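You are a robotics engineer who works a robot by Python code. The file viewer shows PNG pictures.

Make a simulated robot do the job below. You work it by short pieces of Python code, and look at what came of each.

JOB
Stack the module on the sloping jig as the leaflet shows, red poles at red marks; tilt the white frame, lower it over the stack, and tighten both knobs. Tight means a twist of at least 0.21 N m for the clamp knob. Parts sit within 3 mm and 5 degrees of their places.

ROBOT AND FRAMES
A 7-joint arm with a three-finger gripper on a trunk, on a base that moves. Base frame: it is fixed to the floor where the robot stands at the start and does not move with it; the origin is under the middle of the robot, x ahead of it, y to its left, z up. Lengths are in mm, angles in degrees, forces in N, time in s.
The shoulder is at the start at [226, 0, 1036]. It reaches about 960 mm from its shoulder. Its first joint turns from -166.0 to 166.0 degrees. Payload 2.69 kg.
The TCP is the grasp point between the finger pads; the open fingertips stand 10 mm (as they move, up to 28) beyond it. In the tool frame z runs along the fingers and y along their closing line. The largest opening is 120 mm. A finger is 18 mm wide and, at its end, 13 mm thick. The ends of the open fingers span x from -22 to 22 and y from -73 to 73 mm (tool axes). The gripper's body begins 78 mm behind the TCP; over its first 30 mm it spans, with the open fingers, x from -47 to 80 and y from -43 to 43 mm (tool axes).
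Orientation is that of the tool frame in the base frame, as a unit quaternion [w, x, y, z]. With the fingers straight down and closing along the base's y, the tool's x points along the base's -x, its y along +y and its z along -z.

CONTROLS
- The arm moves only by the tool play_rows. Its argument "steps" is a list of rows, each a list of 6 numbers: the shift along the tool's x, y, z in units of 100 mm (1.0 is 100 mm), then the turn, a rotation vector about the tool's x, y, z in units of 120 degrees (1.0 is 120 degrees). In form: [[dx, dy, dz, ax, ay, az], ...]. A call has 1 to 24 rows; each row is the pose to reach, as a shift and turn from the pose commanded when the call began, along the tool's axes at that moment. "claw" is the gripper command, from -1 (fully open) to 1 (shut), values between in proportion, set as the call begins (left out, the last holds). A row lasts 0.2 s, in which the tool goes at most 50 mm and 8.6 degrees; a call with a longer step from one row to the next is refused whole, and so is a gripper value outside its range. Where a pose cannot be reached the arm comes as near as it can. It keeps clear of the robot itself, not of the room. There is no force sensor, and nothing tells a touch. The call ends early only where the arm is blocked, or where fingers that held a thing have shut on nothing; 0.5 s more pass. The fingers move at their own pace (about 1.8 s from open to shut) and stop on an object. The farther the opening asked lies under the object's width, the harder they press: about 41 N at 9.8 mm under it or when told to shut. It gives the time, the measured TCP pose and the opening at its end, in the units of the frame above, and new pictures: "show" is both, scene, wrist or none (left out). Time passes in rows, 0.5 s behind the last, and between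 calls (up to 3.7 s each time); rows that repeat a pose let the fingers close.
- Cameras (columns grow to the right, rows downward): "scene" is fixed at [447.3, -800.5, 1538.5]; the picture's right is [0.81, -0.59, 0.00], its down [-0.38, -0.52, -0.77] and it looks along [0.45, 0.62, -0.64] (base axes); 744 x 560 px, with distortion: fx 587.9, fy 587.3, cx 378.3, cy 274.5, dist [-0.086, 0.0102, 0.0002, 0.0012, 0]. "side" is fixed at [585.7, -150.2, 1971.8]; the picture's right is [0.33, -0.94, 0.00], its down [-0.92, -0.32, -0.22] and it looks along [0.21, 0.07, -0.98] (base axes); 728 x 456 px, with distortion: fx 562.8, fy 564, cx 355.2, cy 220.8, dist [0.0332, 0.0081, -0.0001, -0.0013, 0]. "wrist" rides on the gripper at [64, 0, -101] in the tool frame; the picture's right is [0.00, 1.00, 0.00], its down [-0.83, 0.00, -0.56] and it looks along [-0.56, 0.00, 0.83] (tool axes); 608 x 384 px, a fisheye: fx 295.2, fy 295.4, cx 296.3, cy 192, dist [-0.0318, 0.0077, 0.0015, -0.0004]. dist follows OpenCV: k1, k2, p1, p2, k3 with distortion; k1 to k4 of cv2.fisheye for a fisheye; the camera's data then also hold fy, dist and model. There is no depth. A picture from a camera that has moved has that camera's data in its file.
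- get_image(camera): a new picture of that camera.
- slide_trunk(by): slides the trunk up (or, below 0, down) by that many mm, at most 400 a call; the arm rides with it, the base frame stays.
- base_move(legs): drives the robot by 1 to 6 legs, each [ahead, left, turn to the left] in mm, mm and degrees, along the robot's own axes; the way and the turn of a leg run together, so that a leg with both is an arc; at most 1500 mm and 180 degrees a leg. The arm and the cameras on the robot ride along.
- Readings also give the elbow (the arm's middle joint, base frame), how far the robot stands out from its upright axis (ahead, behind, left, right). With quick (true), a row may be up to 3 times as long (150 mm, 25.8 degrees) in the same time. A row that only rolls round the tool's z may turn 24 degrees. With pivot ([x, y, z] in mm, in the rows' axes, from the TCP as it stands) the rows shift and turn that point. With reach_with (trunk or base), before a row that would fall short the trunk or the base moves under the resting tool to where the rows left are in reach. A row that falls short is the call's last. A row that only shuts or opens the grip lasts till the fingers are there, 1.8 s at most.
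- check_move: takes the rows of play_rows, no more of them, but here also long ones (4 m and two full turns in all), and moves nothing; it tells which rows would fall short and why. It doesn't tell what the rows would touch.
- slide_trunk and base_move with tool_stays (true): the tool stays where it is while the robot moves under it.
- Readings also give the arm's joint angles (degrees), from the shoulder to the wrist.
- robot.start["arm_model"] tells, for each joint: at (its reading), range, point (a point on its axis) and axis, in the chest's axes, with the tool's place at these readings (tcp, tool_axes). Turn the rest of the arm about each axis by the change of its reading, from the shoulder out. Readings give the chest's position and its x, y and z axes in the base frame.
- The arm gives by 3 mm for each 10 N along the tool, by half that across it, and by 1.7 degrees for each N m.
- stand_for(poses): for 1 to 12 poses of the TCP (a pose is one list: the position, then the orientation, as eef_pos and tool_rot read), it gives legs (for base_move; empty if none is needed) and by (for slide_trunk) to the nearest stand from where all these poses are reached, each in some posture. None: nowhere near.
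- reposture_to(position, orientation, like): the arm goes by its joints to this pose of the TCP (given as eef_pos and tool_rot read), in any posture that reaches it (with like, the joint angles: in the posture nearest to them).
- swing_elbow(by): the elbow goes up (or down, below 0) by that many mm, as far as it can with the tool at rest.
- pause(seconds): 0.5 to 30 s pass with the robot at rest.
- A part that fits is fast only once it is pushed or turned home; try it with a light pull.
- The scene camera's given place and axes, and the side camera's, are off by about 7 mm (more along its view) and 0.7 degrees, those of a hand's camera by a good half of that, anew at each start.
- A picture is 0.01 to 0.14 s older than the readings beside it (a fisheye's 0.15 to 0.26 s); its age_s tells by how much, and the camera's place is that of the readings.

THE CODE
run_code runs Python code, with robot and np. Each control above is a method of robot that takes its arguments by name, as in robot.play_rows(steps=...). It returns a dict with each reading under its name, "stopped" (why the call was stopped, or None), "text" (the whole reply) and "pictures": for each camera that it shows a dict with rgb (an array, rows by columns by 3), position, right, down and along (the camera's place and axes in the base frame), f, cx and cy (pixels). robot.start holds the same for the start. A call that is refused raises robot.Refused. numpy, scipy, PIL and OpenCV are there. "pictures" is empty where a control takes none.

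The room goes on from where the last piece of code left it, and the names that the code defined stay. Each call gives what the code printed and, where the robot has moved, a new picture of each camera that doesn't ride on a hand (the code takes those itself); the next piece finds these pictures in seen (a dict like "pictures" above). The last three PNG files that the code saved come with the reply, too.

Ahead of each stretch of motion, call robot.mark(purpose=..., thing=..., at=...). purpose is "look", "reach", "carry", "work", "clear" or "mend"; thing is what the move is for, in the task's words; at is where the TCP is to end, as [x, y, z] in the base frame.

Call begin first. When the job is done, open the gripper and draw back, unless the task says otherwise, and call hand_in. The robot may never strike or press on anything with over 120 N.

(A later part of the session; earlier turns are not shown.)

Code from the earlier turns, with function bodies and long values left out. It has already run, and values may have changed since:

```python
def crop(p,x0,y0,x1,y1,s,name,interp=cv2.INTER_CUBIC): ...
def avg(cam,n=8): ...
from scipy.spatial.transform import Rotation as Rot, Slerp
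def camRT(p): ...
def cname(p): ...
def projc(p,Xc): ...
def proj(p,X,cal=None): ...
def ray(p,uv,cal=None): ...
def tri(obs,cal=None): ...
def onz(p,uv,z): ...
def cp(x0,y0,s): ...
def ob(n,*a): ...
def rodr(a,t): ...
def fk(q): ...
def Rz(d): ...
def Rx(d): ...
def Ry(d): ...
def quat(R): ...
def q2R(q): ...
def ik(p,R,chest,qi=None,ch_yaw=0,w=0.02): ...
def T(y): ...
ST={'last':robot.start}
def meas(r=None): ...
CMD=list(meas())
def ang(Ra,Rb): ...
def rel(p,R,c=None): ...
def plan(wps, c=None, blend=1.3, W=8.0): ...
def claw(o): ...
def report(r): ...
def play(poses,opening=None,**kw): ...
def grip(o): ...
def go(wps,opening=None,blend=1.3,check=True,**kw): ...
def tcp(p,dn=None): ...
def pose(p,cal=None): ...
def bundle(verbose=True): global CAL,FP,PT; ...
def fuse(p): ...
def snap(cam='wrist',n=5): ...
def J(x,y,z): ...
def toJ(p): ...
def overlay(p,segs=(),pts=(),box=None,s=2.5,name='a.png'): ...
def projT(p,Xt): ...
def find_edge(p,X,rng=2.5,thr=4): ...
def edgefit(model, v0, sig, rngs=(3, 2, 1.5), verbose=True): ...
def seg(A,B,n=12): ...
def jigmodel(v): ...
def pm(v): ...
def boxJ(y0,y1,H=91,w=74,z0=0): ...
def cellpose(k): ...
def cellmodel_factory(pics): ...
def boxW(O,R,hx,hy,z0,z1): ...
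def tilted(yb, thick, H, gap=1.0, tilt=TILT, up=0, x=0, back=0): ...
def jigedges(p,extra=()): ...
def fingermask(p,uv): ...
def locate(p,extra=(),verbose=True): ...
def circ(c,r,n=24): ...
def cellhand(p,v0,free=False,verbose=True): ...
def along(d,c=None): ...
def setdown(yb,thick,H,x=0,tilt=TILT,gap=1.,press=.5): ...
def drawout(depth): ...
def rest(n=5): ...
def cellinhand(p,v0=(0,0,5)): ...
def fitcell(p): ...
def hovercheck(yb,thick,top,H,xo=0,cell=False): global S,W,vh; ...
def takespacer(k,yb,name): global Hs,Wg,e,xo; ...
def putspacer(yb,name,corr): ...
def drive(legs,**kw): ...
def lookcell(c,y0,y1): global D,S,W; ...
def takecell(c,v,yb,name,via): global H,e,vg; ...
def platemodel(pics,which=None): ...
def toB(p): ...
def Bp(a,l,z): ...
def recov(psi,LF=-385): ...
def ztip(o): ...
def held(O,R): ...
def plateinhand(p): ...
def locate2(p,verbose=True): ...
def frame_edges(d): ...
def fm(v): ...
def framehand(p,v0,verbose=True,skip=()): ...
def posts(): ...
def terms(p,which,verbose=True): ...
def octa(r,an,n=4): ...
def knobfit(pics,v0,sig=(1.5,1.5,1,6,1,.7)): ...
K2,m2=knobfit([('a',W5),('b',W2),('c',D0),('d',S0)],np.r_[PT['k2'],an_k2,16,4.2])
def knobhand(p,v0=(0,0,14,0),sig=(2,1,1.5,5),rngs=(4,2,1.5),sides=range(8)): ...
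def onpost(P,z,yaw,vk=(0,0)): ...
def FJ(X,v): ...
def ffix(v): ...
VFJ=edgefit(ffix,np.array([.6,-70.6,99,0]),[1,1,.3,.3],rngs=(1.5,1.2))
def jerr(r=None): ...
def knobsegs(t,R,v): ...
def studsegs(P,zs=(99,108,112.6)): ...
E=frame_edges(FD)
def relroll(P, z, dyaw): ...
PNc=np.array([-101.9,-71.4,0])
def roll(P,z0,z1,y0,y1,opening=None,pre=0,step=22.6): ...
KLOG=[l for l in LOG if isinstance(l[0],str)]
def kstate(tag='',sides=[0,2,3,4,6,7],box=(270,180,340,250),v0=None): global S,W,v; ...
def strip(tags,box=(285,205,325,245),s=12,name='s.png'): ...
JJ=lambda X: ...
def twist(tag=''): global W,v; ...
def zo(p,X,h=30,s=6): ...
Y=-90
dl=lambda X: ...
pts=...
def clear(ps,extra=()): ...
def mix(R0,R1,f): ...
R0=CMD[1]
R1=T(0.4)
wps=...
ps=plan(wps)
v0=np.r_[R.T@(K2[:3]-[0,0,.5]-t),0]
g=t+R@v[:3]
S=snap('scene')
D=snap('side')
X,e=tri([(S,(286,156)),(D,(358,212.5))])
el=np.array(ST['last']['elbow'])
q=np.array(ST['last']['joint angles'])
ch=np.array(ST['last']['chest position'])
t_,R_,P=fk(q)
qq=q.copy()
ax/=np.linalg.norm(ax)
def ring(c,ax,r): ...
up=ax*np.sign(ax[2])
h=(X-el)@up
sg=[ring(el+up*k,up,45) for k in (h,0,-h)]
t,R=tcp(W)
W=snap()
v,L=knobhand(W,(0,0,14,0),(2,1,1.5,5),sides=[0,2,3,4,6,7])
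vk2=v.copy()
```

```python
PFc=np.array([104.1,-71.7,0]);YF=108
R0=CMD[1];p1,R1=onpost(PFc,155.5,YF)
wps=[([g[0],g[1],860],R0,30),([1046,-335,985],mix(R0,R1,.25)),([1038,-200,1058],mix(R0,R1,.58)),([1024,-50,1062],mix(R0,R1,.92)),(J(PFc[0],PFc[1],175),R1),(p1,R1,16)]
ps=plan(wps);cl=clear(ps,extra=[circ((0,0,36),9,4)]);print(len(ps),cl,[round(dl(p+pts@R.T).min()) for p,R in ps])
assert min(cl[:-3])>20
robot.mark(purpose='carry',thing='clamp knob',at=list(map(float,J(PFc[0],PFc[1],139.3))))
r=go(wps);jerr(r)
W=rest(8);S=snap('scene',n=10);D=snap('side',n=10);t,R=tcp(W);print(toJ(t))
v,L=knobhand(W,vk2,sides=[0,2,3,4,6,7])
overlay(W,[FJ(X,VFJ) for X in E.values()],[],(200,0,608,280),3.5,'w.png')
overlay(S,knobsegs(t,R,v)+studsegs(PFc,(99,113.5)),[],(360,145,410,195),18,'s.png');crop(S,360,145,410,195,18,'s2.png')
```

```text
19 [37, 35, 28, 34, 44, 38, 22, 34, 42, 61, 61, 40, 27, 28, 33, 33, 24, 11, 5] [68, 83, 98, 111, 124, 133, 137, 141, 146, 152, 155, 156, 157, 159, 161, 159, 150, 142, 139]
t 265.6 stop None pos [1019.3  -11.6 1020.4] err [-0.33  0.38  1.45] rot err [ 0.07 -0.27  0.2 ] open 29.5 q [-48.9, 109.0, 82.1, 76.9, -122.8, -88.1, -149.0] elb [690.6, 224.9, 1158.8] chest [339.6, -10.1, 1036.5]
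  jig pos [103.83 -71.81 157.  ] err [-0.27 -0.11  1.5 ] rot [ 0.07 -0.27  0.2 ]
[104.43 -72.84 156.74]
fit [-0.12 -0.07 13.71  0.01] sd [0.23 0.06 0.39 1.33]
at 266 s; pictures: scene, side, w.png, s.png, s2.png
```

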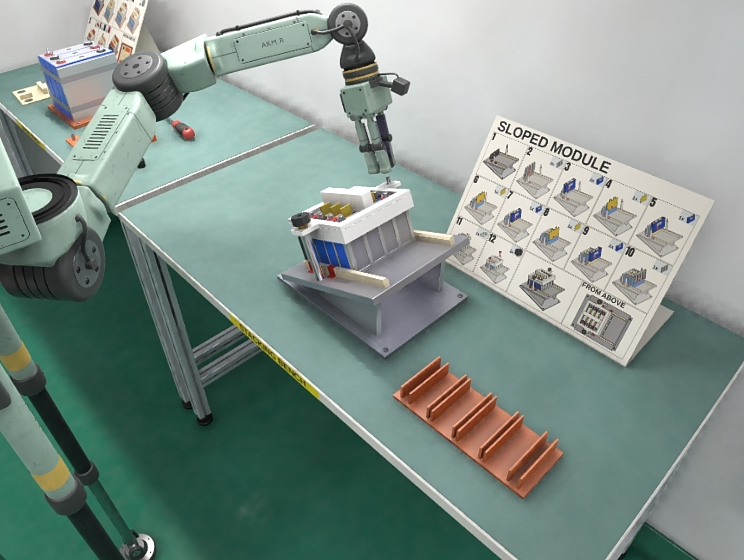

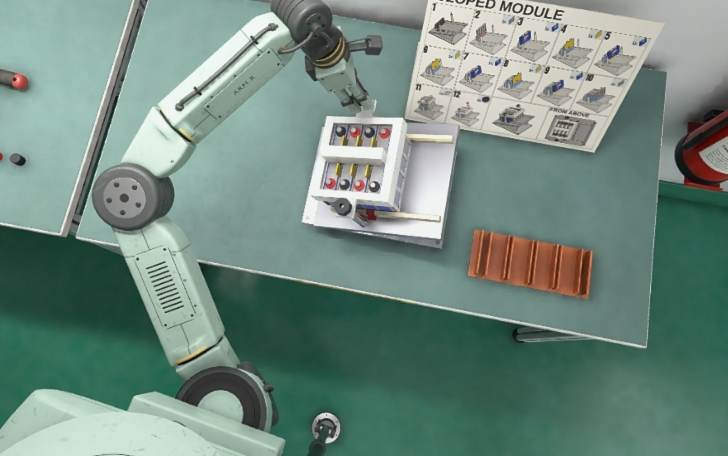

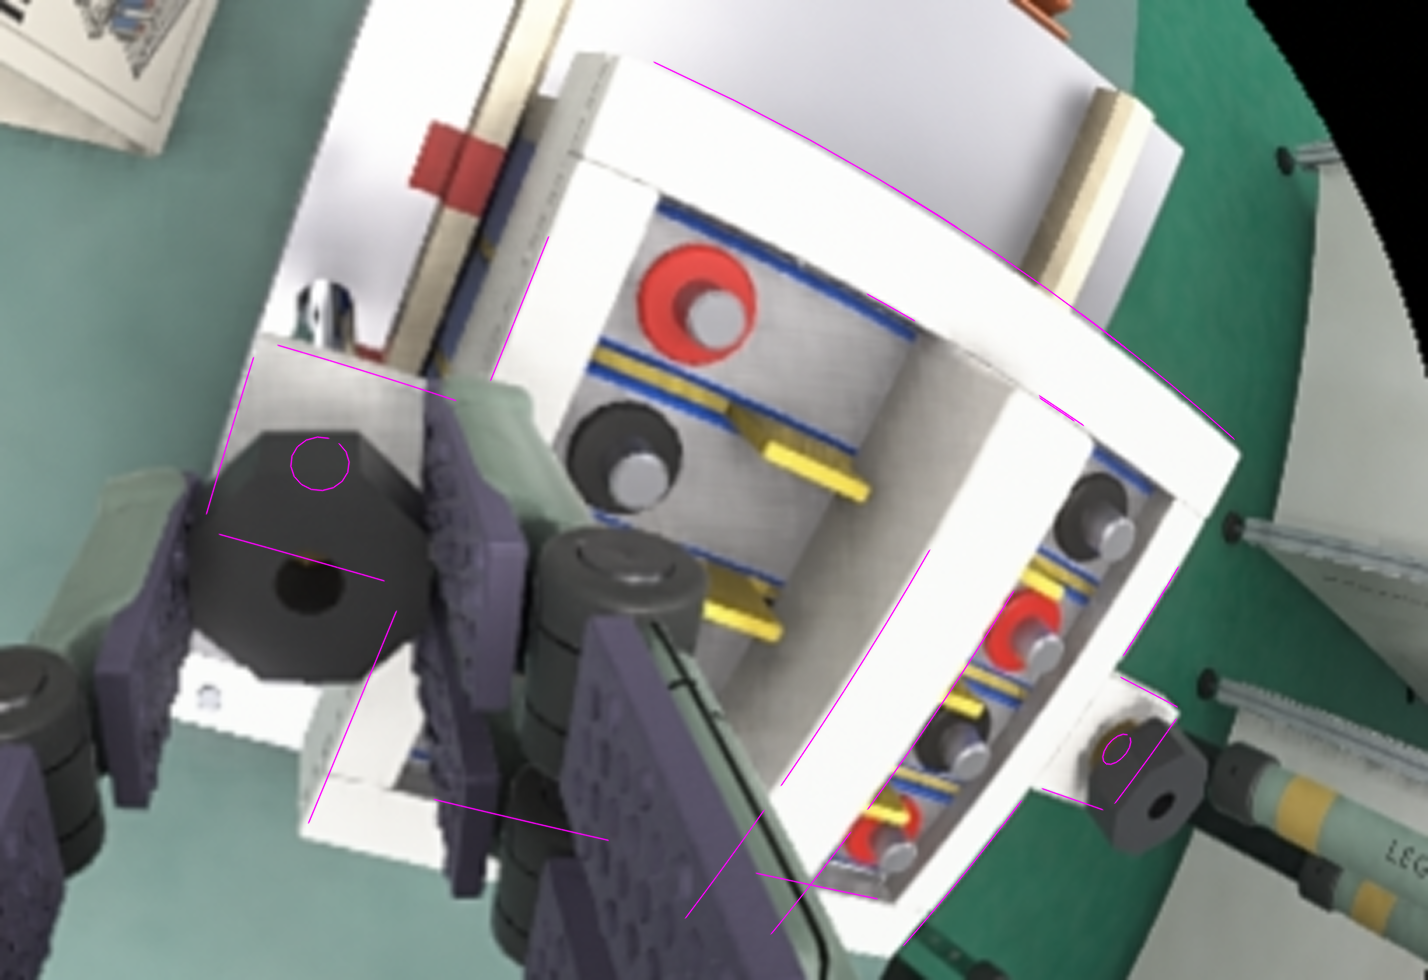

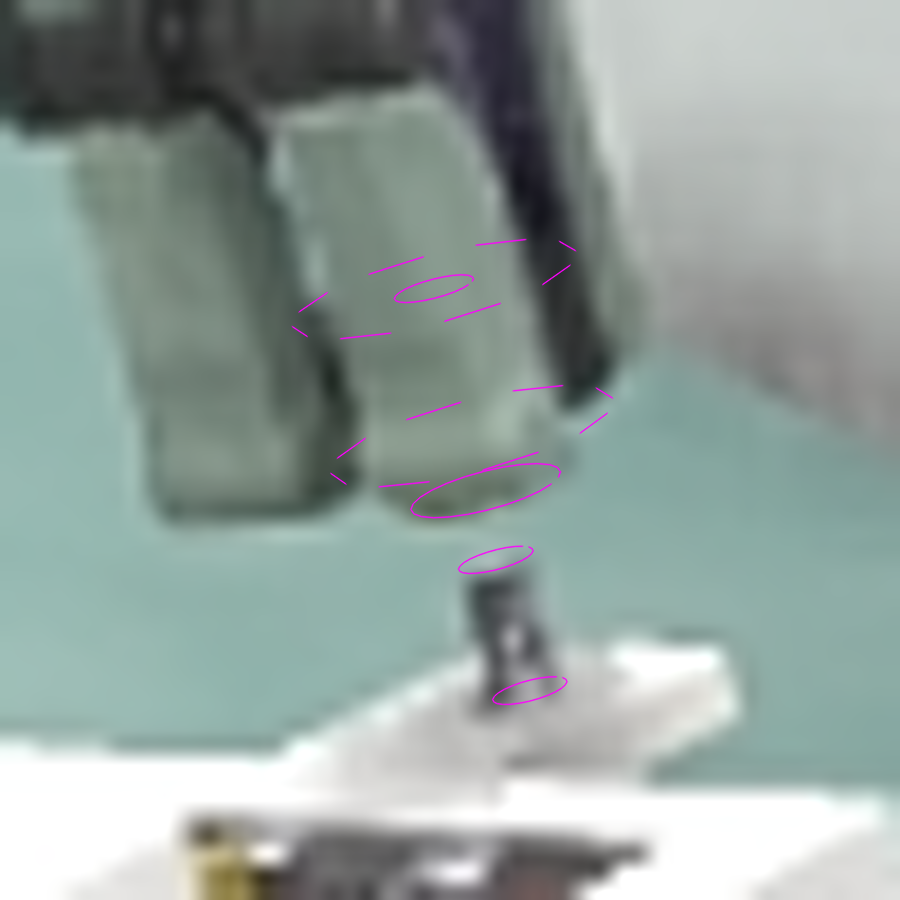

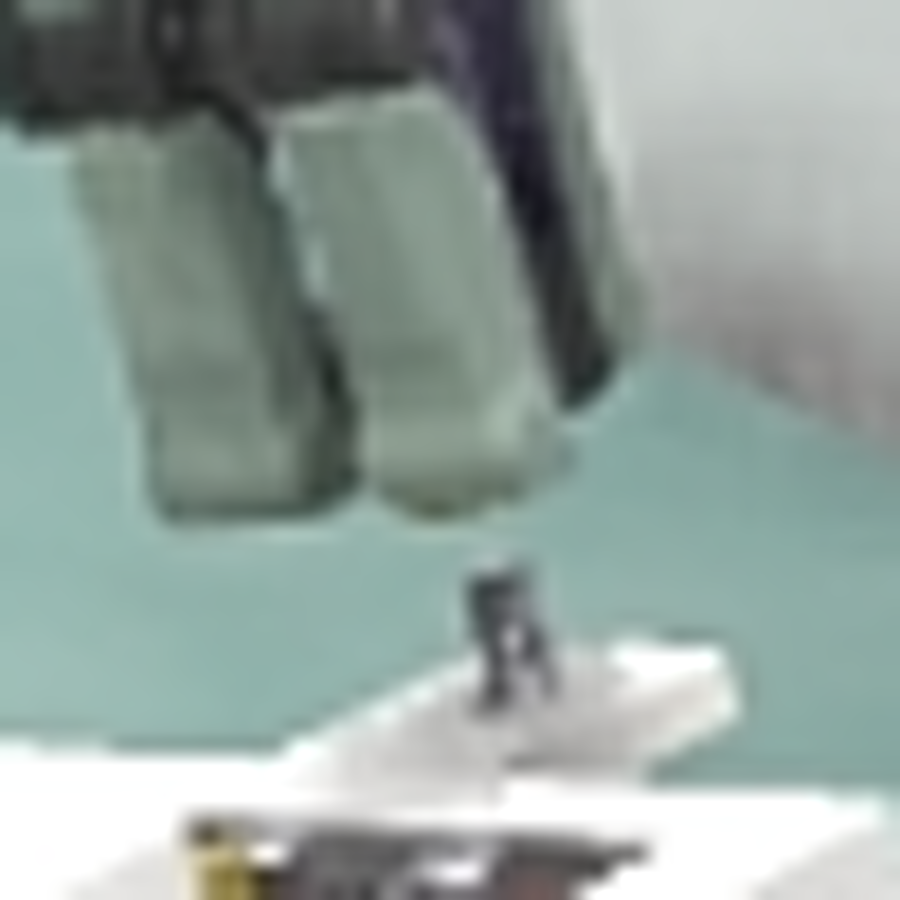

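```python
def ffit(p,keys):
    def m(u): return [(k,p,FJ(E[k],u)) for k in keys]
    u=edgefit(m,np.array(VFJ,float),[1.5,1.5,.7,.3],rngs=(3,2,1.5));return u,m(u)
print({k:toJ(FJ(X,VFJ).mean(0)).round().tolist() for k,X in E.items()})
u,L=ffit(W,['far','earoL','earfR','earnR','outnR','outfR','outfL','barL'])
t,R=tcp(W);kb=toJ(t+R@(v[:3]+[0,0,22]));print('boss rel frame',Rz(-u[3])@(kb-u[:3]))
overlay(W,[FJ(X,u) for X in E.values()]+[JJ(circ((u[0]+102.9,u[1]-.8+np.radians(u[3])*103,0),7,24))],[],(240,50,400,210),7,'w.png')
for l in KLOG:
    if l[0] in('open0','open2','open4'):
        p=l[1];u_,L=ffit(p,['far','earoR','earfL','earnL','outnL','outfL','outfR','barR','earoL']);t_,R_=tcp(p)
        print(l[0],Rz(-u_[3])@(toJ(t_+R_@(l[3][:3]+[0,0,22]))-u_[:3]))
overlay(p,[FJ(X,u_) for X in E.values()]+[JJ(circ((u_[0]-102.9,u_[1]-.8-np.radians(u_[3])*103,0),7,24))],[],(200,50,360,210),7,'w2.png')
```

```text
{'holeL': [103.0, -71.0, 99.0], 'earoL': [118.0, -71.0, 99.0], 'earfL': [101.0, -88.0, 99.0], 'earnL': [101.0, -54.0, 99.0], 'outnL': [82.0, -23.0, 99.0], 'outfL': [82.0, -106.0, 99.0], 'barL': [11.0, -30.0, 125.0], 'barfL': [11.0, -76.0, 125.0], 'innL': [40.0, -10.0, 99.0], 'infL': [23.0, -132.0, 99.0], 'farL': [25.0, -150.0, 99.0], 'holeR': [-103.0, -71.0, 99.0], 'earoR': [-118.0, -71.0, 99.0], 'earfR': [-100.0, -88.0, 99.0], 'earnR': [-100.0, -54.0, 99.0], 'outnR': [-82.0, -23.0, 99.0], 'outfR': [-82.0, -106.0, 99.0], 'barR': [-11.0, -30.0, 125.0], 'barfR': [-11.0, -76.0, 125.0], 'innR': [-40.0, -10.0, 99.0], 'infR': [-22.0, -132.0, 99.0], 'farR': [-24.0, -150.0, 99.0], 'far': [0.0, -150.0, 99.0], 'barend': [0.0, -132.0, 125.0]}
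far:12 0.14±0.15; earoL:7 0.37±0.98; earfR:2 0.90±0.37; earnR:6 0.17±0.07; outnR:8 0.15±0.12; outfR:6 -0.33±0.09; outfL:6 -0.18±0.22
fit [  0.68 -70.04  99.21  -0.05] sd [0.13 0.08 0.17 0.07]
boss rel frame [103.74  -2.43  21.81]
far:2 -0.06±0.43; earoR:3 -0.12±0.57; outnL:8 -0.25±0.07; outfL:6 0.25±0.08; barR:8 0.14±0.08; earoL:6 -0.28±0.30
fit [  0.15 -70.99  99.     1.37] sd [0.24 0.32 0.2  0.19]
open0 [-101.38    2.26    4.72]
far:2 -0.45±0.53; earoR:3 0.19±0.30; earnL:1 0.57±0.00; outnL:8 -0.17±0.09; outfL:6 0.38±0.09; outfR:4 -0.15±0.13; barR:8 0.08±0.05; earoL:8 -0.37±0.45
fit [  0.31 -71.38  99.47   1.15] sd [0.09 0.23 0.13 0.12]
open2 [-101.11    1.79    2.01]
far:7 0.20±0.08; earoR:5 -0.08±0.69; earfL:7 -0.09±0.19; earnL:8 -0.17±0.08; outnL:8 0.01±0.11; outfL:6 0.46±0.09; outfR:6 0.02±0.17; barR:8 -0.23±0.11; earoL:8 0.08±0.28
fit [  0.74 -70.72  98.14  -0.23] sd [0.07 0.1  0.1  0.07]
open4 [-102.8    -1.52    1.3 ]
at 266 s; pictures: w.png, w2.png
```

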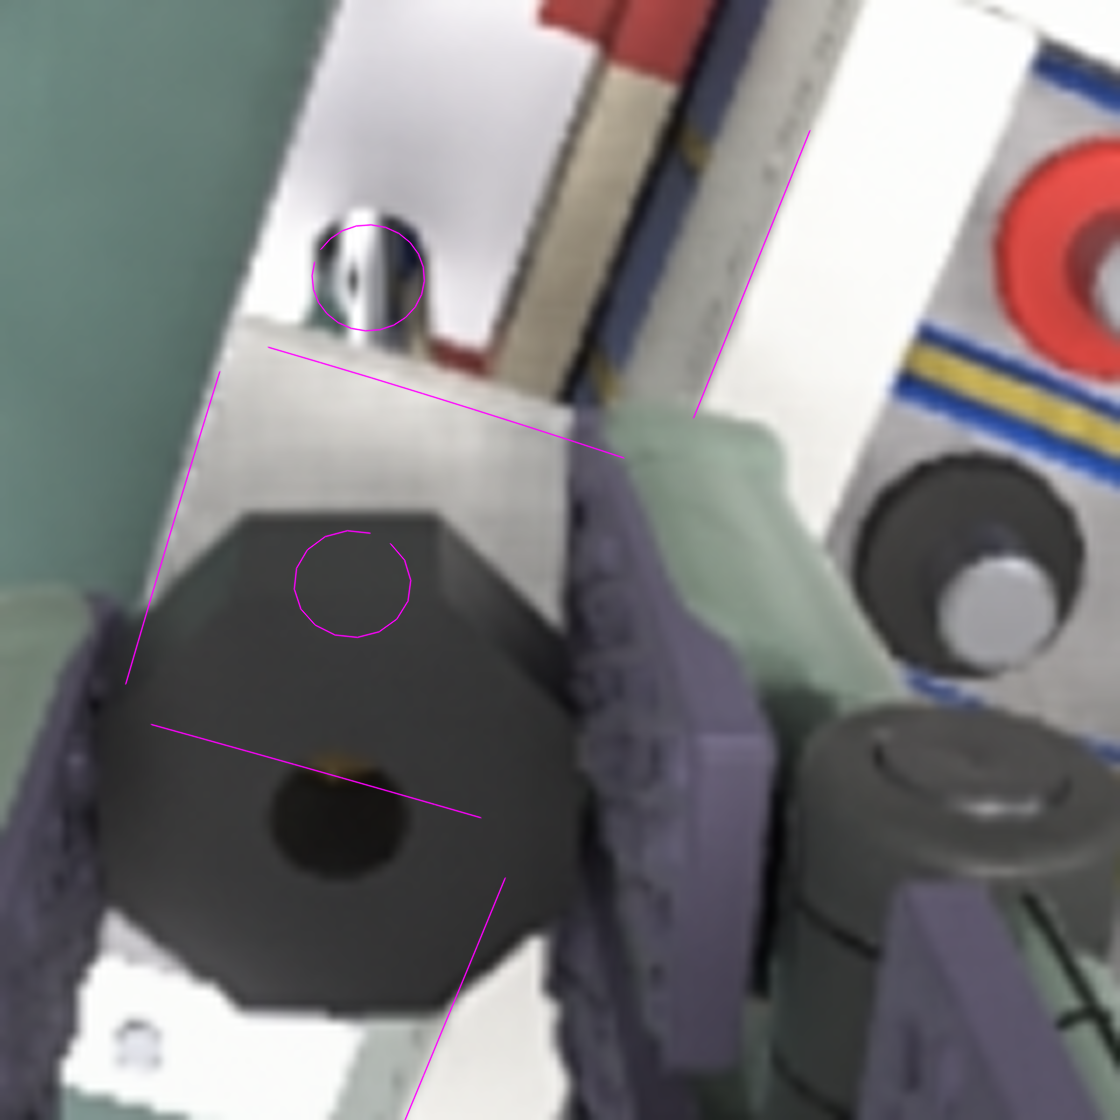

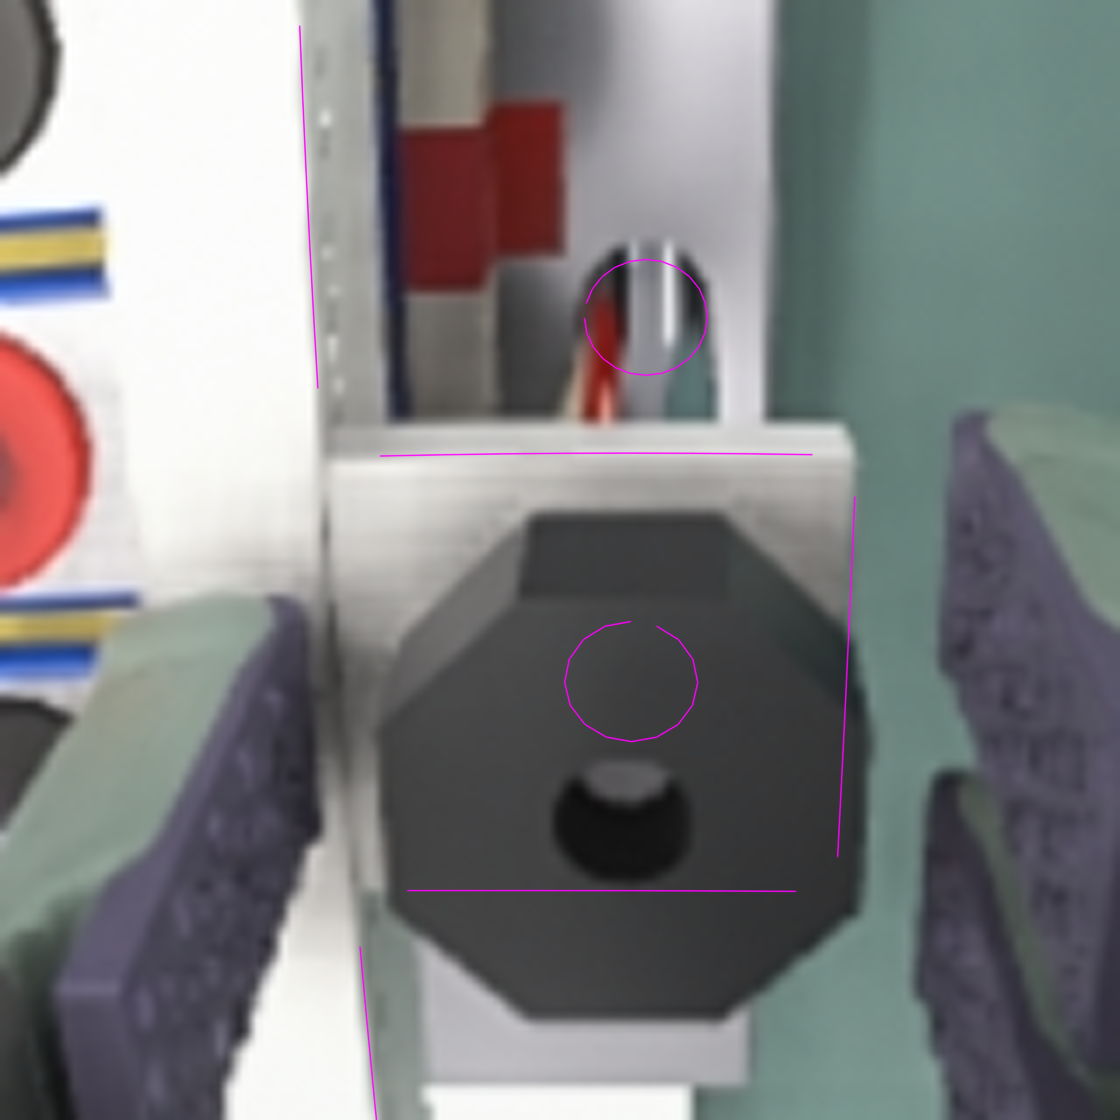

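```python
PFc=np.array([103.5,-70.8,0])
robot.mark(purpose='carry',thing='clamp knob',at=list(map(float,J(PFc[0],PFc[1],139.3))))
r=play([onpost(PFc,z,YF) for z in (153,149.5,146)]);e,a=jerr(r)
if e[2]<2.3:
    r=play([onpost(PFc,z,YF) for z in (142,139,137)]);e,a=jerr(r)
BF=(350,140,420,210)
kstate('f on',box=BF,v0=v)
```

```text
t 266.9 stop None pos [1019.2  -14.3 1010.6] err [-0.22  0.29  0.84] rot err [-0.11 -0.31  0.33] open 29.5 q [-49.0, 108.2, 82.4, 77.8, -122.2, -87.3, -149.3] elb [691.2, 222.1, 1155.2] chest [339.5, -10.2, 1036.5]
  jig pos [103.32 -70.8  146.9 ] err [-0.18  0.    0.9 ] rot [-0.11 -0.31  0.33]
t 267.8 stop None pos [1020.4  -16.9 1004.7] err [0.49 0.86 3.35] rot err [-0.17  0.01  0.24] open 29.5 q [-48.8, 107.5, 82.7, 78.3, -121.7, -86.7, -149.6] elb [690.3, 222.9, 1152.4] chest [339.2, -10.1, 1036.6]
  jig pos [104.11 -71.27 140.41] err [ 0.61 -0.47  3.41] rot [-0.17  0.01  0.24]
fit [-0.08 -0.07 13.59 -0.15] sd [0.23 0.06 0.37 1.29]
f on tcp [104.7  -71.9  139.34] knob top [104.71 -71.81 125.75] angle -0.15
at 268 s; pictures: scene, side, w.png, s.png
```

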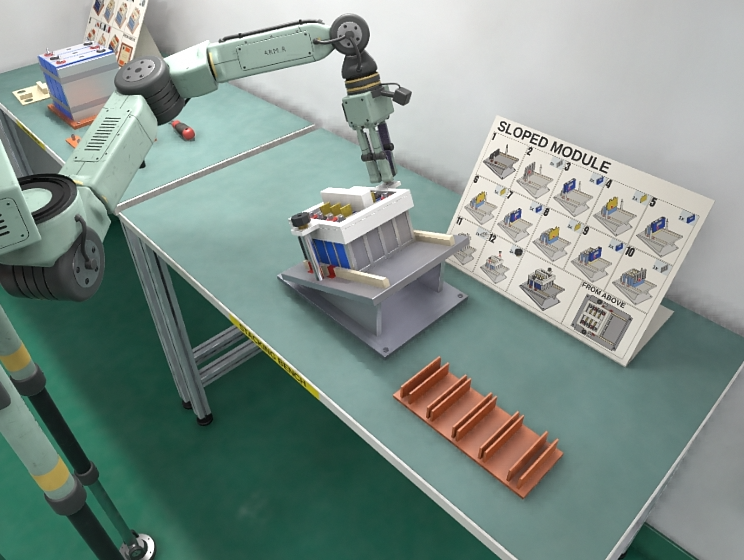

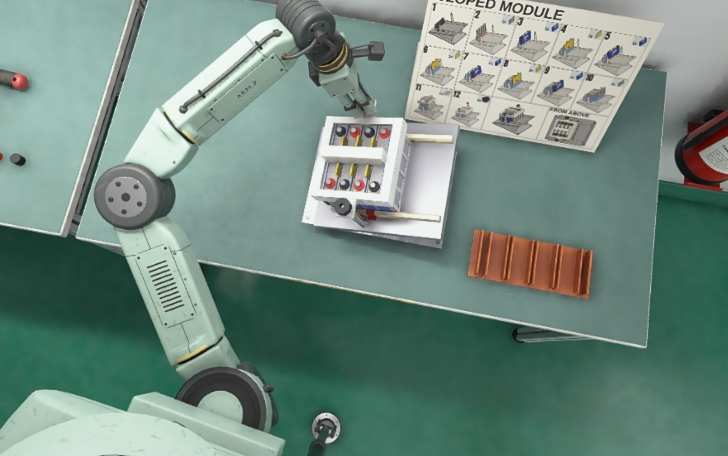

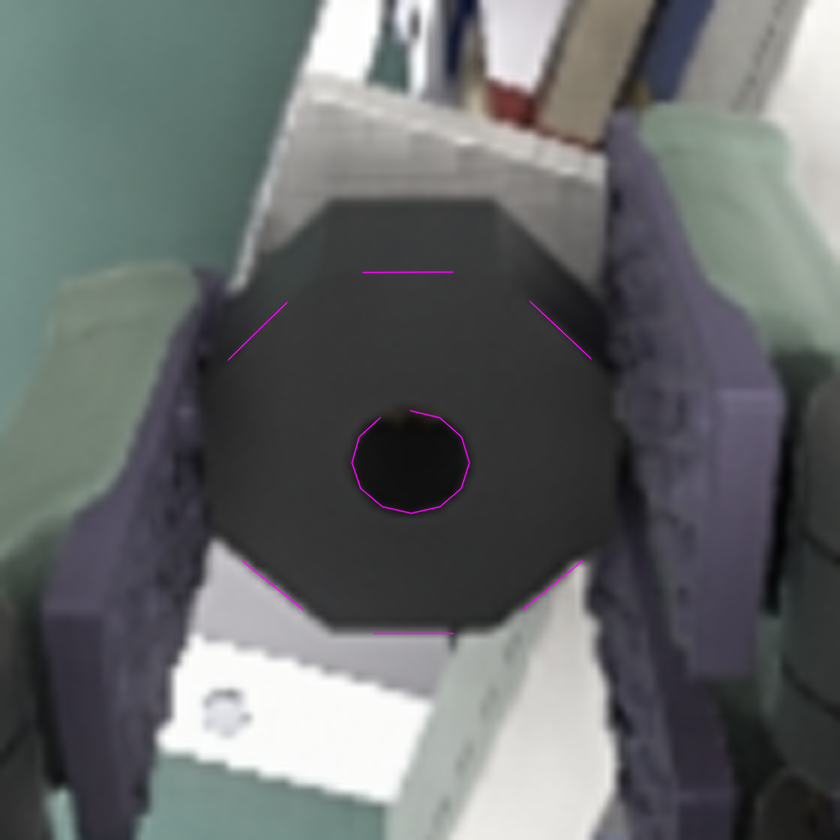

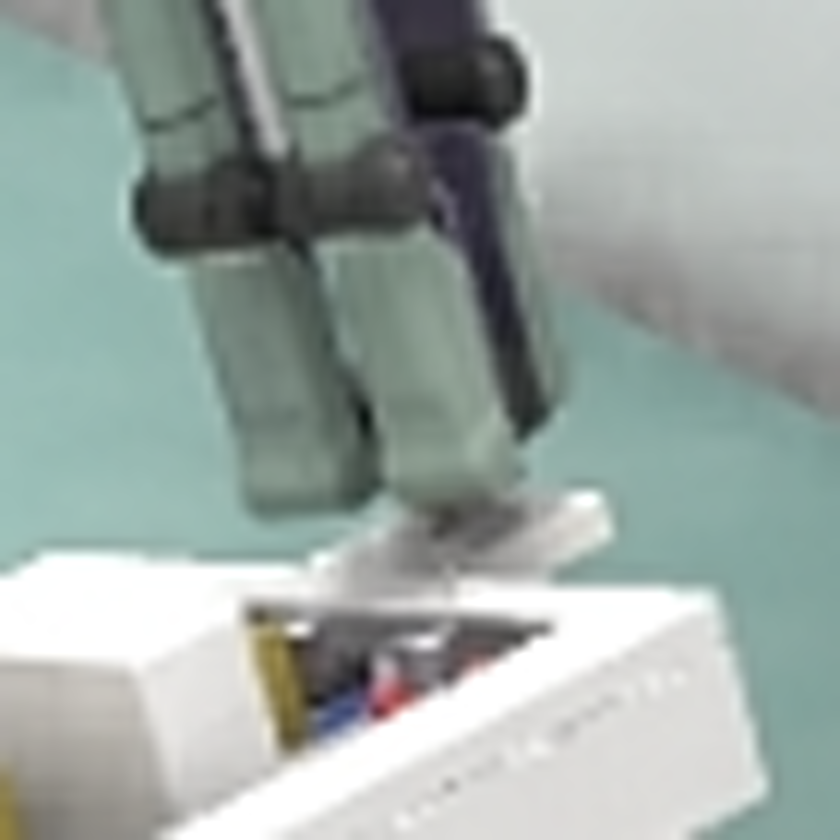

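```python
PFc=np.array([104.0,-71.2,0])
def stroke(P,z0,z1,Y0,tag,box,d=315,regrip=True):
    global Y
    robot.mark(purpose='work',thing='clamp knob',at=list(map(float,J(P[0],P[1],z1))))
    if regrip: grip(24.5)
    r=roll(P,z0,z1,Y0,Y0-d);Y=Y0-d
    return twist(tag)
def windback(P,z,Y0,tag,box):
    global Y
    robot.mark(purpose='reach',thing='clamp knob',at=list(map(float,J(P[0],P[1],z))))
    r=roll(P,z,z,Y,Y0,opening=42,pre=2);Y=Y0
    kstate(tag,sides=range(8),v0=v*[1,1,1,0],box=box)
    assert abs(v[3])<6 and np.hypot(*v[:2])<2.2
lag,an=stroke(PFc,137,136.3,YF,'f1',BF,regrip=False)
assert lag<0.3 and abs(an)<2.5
windback(PFc,137.5,YF,'fo1',BF)
```

```text
t 271.0 stop None pos [1020.6  -18.9 1003.4] err [ 0.1  -0.6   2.56] rot err [-0.42 -0.11 -0.11] open 29.5 q [-43.5, 90.9, 61.8, 78.3, -100.7, -102.8, 158.8] elb [722.4, 213.0, 1057.3] chest [340.8, -10.3, 1036.5]
  jig pos [104.   -72.68 138.48] err [ 0.   -1.48  2.18] rot [-0.42 -0.11 -0.11]
fit [-0.2  -0.15 13.76  0.71] sd [0.17 0.06 0.31 1.08]
>> f1 lag 0.18 knob angle in hand 0.71 open 29.5 top [104.02 -72.54 124.51]
t 274.8 stop None pos [1021.7  -17.6 1002.6] err [1.26 0.28 0.64] rot err [ 0.16 -0.24 -0.3 ] open 41.5 q [-49.2, 111.3, 87.3, 78.5, -126.3, -83.3, -148.2] elb [686.1, 221.2, 1169.4] chest [340.2, -11.1, 1037.1]
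  jig pos [105.29 -71.35 138.13] err [ 1.29 -0.15  0.63] rot [ 0.16 -0.24 -0.3 ]
fit [-1.06  0.27 13.53  0.28] sd [0.19 0.05 0.31 0.96]
fo1 tcp [105.11 -72.29 138.18] knob top [104.53 -71.31 124.66] angle 0.28
at 275 s; pictures: scene, side, w.png, s.png
```

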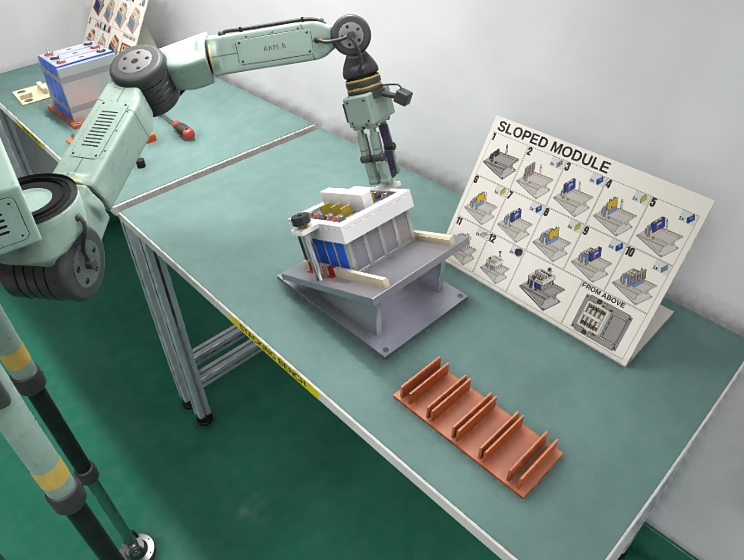

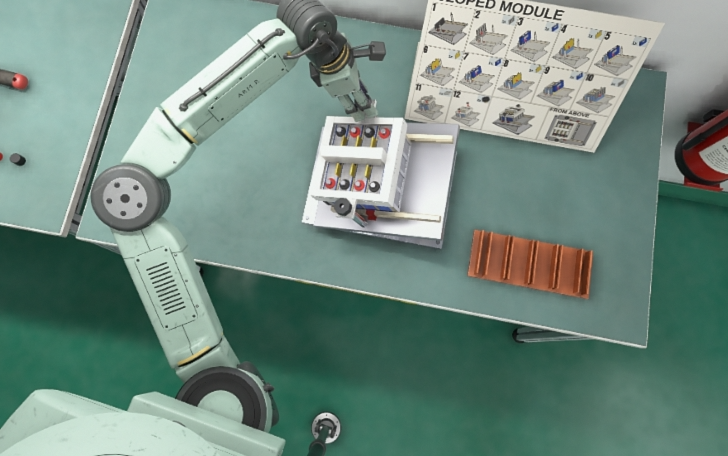

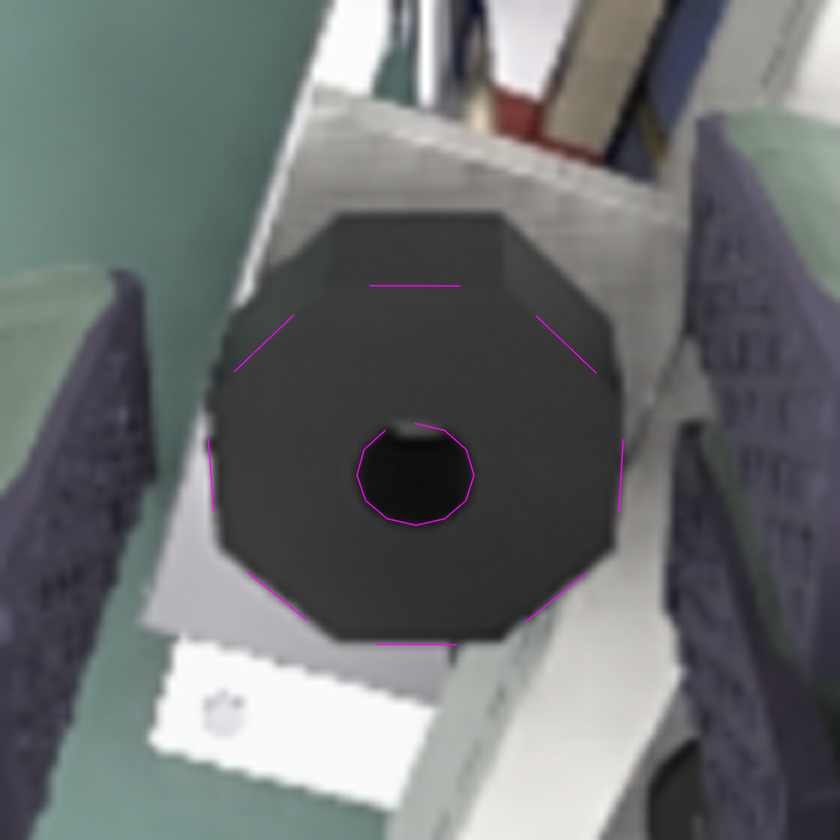

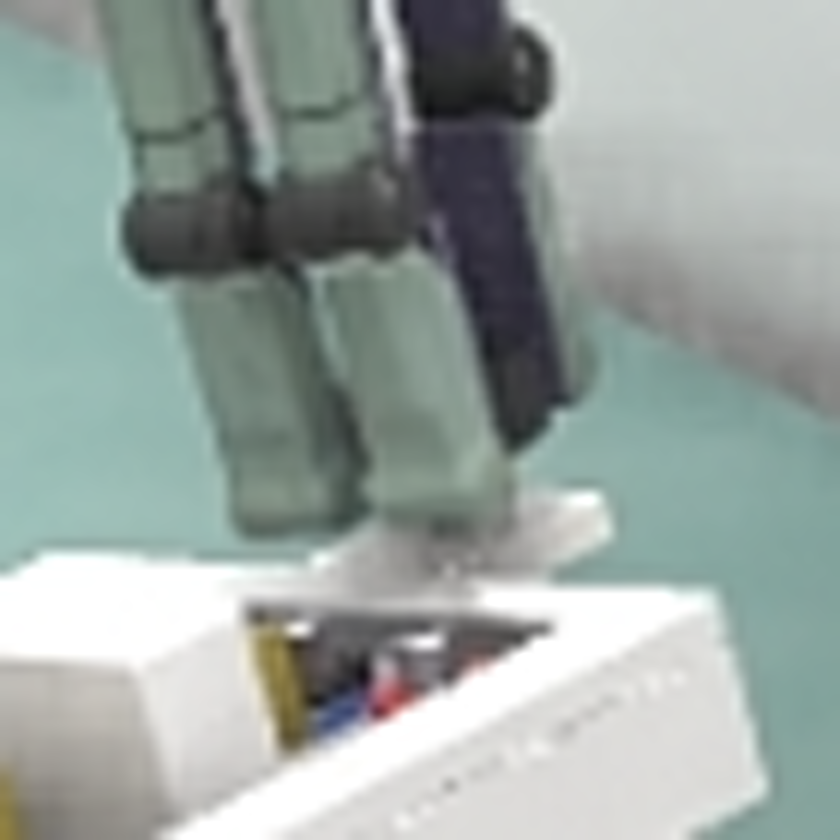

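```python
PFc=np.array([103.9,-71.1,0]);z=137.5
for k in (2,3,4):
    lag,an=stroke(PFc,z,z-1.1,YF,f'f{k}',BF);z-=1.1
    assert lag<0.45 and abs(an)<2.5
    windback(PFc,z,YF,f'fo{k}',BF)
```

```text
t 275.6 stop None pos [1020.1  -18.  1002.7] err [-0.34 -0.12  0.74] rot err [-0.13 -0.14  0.24] open 29.5 q [-49.3, 111.1, 87.1, 78.7, -126.3, -83.3, -147.8] elb [689.0, 220.0, 1168.8] chest [339.9, -11.1, 1037.1]
t 278.8 stop None pos [1019.1  -18.5 1000.4] err [-1.29 -0.31 -0.5 ] rot err [-0.32  0.02  0.39] open 29.5 q [-43.0, 90.0, 60.4, 78.6, -99.4, -103.8, 158.9] elb [726.5, 212.3, 1050.4] chest [340.4, -9.9, 1033.6]
  jig pos [102.58 -71.03 135.9 ] err [-1.32  0.07 -0.5 ] rot [-0.32  0.02  0.39]
fit [-0.33 -0.16 13.5  -0.11] sd [0.18 0.06 0.32 1.1 ]
>> f2 lag -0.32 knob angle in hand -0.11 open 29.5 top [103.25 -71.46 122.73]
t 282.9 stop None pos [1020.3  -17.3 1001.2] err [-0.09  0.89  0.3 ] rot err [-0.2   0.09 -0.18] open 41.9 q [-49.3, 111.2, 87.3, 78.5, -126.7, -83.3, -147.8] elb [685.9, 220.4, 1168.0] chest [340.7, -11.3, 1035.6]
  jig pos [103.95 -70.38 137.  ] err [0.05 0.72 0.6 ] rot [-0.2   0.09 -0.18]
fit [ 0.86  1.06 14.29 -1.3 ] sd [0.2  0.05 0.33 1.08]
fo2 tcp [104.99 -71.32 136.79] knob top [104.23 -72.5  122.51] angle -1.3
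t 283.7 stop None pos [1019.4  -16.4 1001.4] err [-0.99  1.79  0.5 ] rot err [-0.2  -0.08  0.07] open 29.6 q [-49.3, 111.3, 87.3, 78.6, -126.5, -83.3, -147.8] elb [685.2, 219.3, 1168.7] chest [340.5, -11.4, 1035.7]
t 287.1 stop None pos [1019.1  -18.5 1000.4] err [-1.35  0.08  0.53] rot err [-0.24 -0.13  0.49] open 29.6 q [-43.3, 89.9, 61.0, 79.0, -99.6, -103.4, 158.9] elb [723.5, 215.2, 1054.3] chest [339.6, -9.6, 1036.5]
  jig pos [102.58 -71.03 135.9 ] err [-1.32  0.07  0.6 ] rot [-0.24 -0.13  0.49]
fit [ 0.84 -0.14 13.71  0.41] sd [0.17 0.06 0.32 1.11]
>> f3 lag -0.37 knob angle in hand 0.41 open 29.6 top [103.09 -71.98 122.52]
t 291.2 stop None pos [1021.6  -18.4 1000.5] err [1.15 0.18 0.63] rot err [-0.08  0.11  0.1 ] open 42.1 q [-49.3, 110.8, 86.8, 78.7, -125.9, -83.3, -148.1] elb [686.0, 221.0, 1164.2] chest [340.6, -10.9, 1035.8]
  jig pos [105.07 -71.33 135.89] err [ 1.17 -0.23  0.59] rot [-0.08  0.11  0.1 ]
fit [-0.66  0.84 13.14 -1.11] sd [0.2  0.05 0.32 1.09]
fo3 tcp [105.6  -71.69 135.49] knob top [104.6  -71.35 122.35] angle -1.11
t 291.9 stop None pos [1019.6  -19.2 1001.1] err [-0.85 -0.62  1.23] rot err [-0.14  0.01  0.08] open 29.4 q [-49.3, 110.8, 86.7, 78.7, -125.9, -83.4, -148.1] elb [686.0, 221.0, 1164.2] chest [340.4, -11.0, 1036.0]
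t 295.2 stop None pos [1019.7  -19.8 1001.4] err [-0.81 -0.84  2.56] rot err [-0.09  0.    0.3 ] open 29.4 q [-42.9, 90.1, 60.7, 78.4, -99.5, -103.6, 158.8] elb [724.9, 211.4, 1049.6] chest [338.7, -11.3, 1033.0]
  jig pos [102.98 -72.67 136.34] err [-0.92 -1.57  2.14] rot [-0.09  0.    0.3 ]
fit [-0.43 -0.13 13.87  0.8 ] sd [0.19 0.06 0.33 1.13]
>> f4 lag -0.17 knob angle in hand 0.8 open 29.4 top [104.   -71.81 122.05]
t 299.4 stop None pos [1022.6  -19.7  998.9] err [ 2.09 -0.74  0.06] rot err [ 0.21 -0.07  0.14] open 42.2 q [-49.0, 110.5, 86.0, 78.4, -125.2, -84.1, -148.3] elb [687.7, 218.4, 1159.4] chest [340.6, -10.2, 1029.8]
  jig pos [105.86 -72.1  133.88] err [ 1.96 -1.   -0.32] rot [ 0.21 -0.07  0.14]
fit [ 0.38  1.34 12.62  0.72] sd [0.22 0.05 0.34 1.07]
fo4 tcp [105.46 -72.83 133.76] knob top [104.33 -73.58 121.14] angle 0.72
at 299 s; pictures: scene, side, w.png, s.png
```

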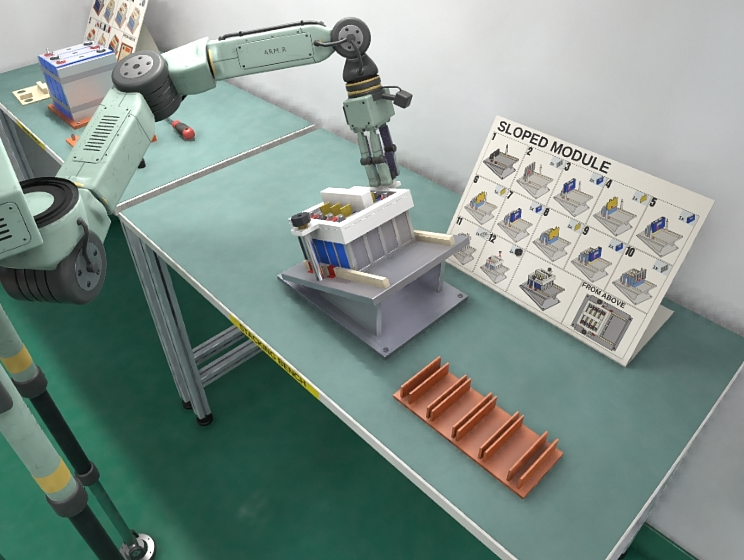

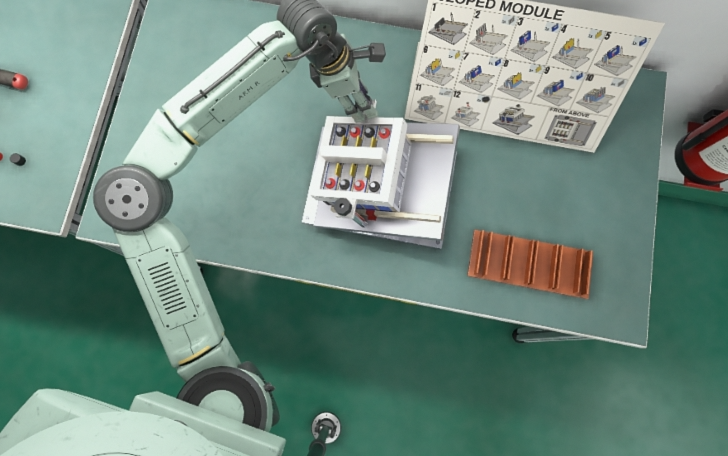

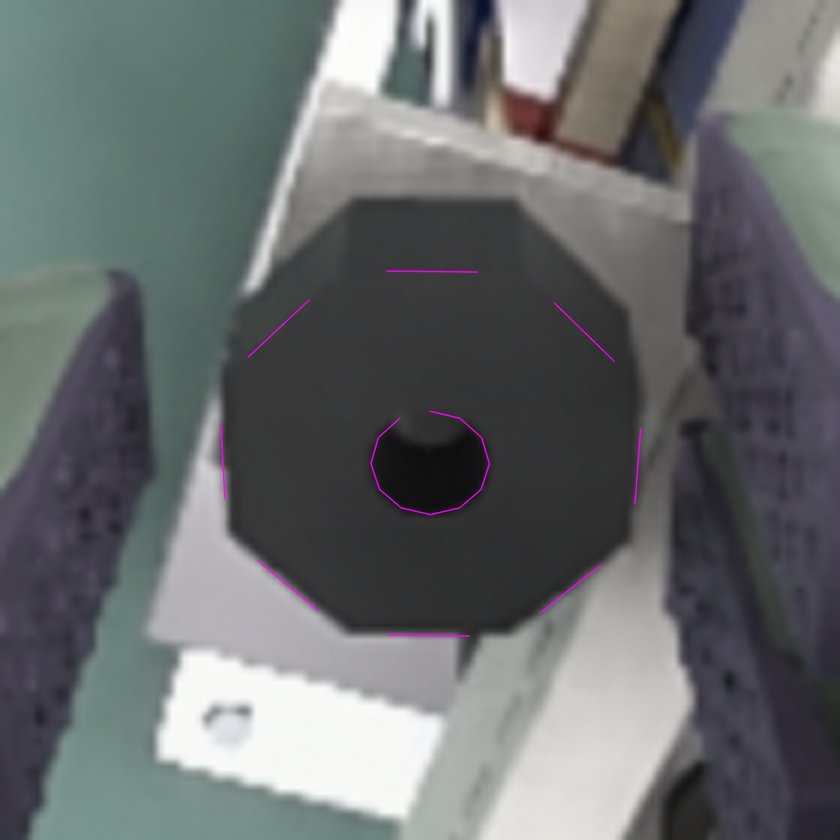

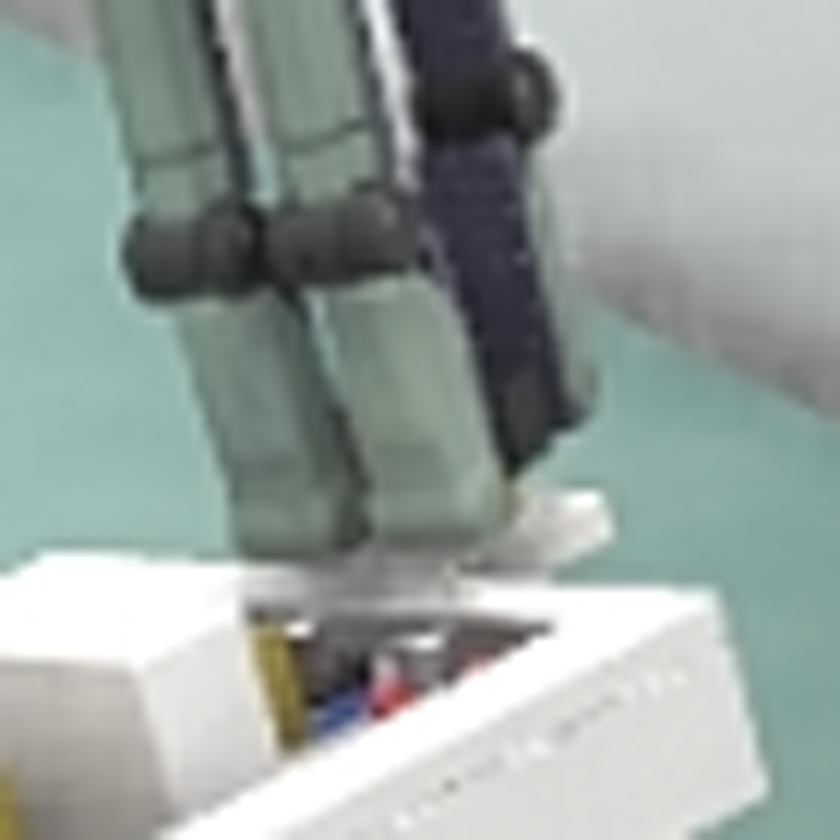

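```python
lag,an=stroke(PFc,134.2,133.6,YF,'f5 180',BF,d=180);z=133.6
for d in (45,45,45):
    if lag>0.15 or an<-2: break
    z1=z-d/360*1.25
    r=roll(PFc,z,z1,Y,Y-d);Y-=d;z=z1
    lag,an=twist(f'f5 {YF-Y}')
print(Y)
S=snap('scene',n=10);KLOG.append(('f5',W,S,v));strip(['fo4','f5'],box=(285,165,425,285),s=5,name='a.png')
```

```text
t 300.4 stop None pos [1019.9  -19.4  999.8] err [-0.61 -0.44  0.96] rot err [ 0.04 -0.12  0.21] open 29.4 q [-49.1, 111.0, 86.6, 78.5, -126.0, -83.7, -148.0] elb [688.8, 221.0, 1159.2] chest [340.4, -10.3, 1030.3]
t 302.5 stop None pos [1019.9  -20.3  999.6] err [-0.64 -1.13  1.32] rot err [ 0.08 -0.2   0.42] open 29.4 q [-45.7, 95.8, 68.1, 78.4, -107.0, -97.5, 25.3] elb [713.3, 223.6, 1081.7] chest [341.5, -10.0, 1031.1]
  jig pos [103.1  -72.52 134.47] err [-0.8  -1.42  0.87] rot [ 0.08 -0.2   0.42]
fit [ 0.22 -0.24 12.79  0.08] sd [0.17 0.05 0.3  1.04]
>> f5 180 lag -0.25 knob angle in hand 0.08 open 29.4 top [103.88 -71.87 121.07]
t 303.3 stop None pos [1019.6  -20.4  999.4] err [-0.95 -1.17  1.27] rot err [-0.16 -0.31 -0.07] open 29.4 q [-44.7, 93.0, 65.0, 78.8, -103.6, -99.9, 69.0] elb [716.4, 220.8, 1069.2] chest [340.9, -10.7, 1033.3]
  jig pos [102.79 -72.5  134.27] err [-1.11 -1.4   0.82] rot [-0.16 -0.31 -0.07]
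fit [ 0.24 -0.2  12.72  0.49] sd [0.17 0.06 0.31 1.03]
>> f5 225 lag 0.21 knob angle in hand 0.49 open 29.4 top [103.99 -72.32 121.35]
-117
at 303 s; pictures: scene, side, w.png, a.png
```

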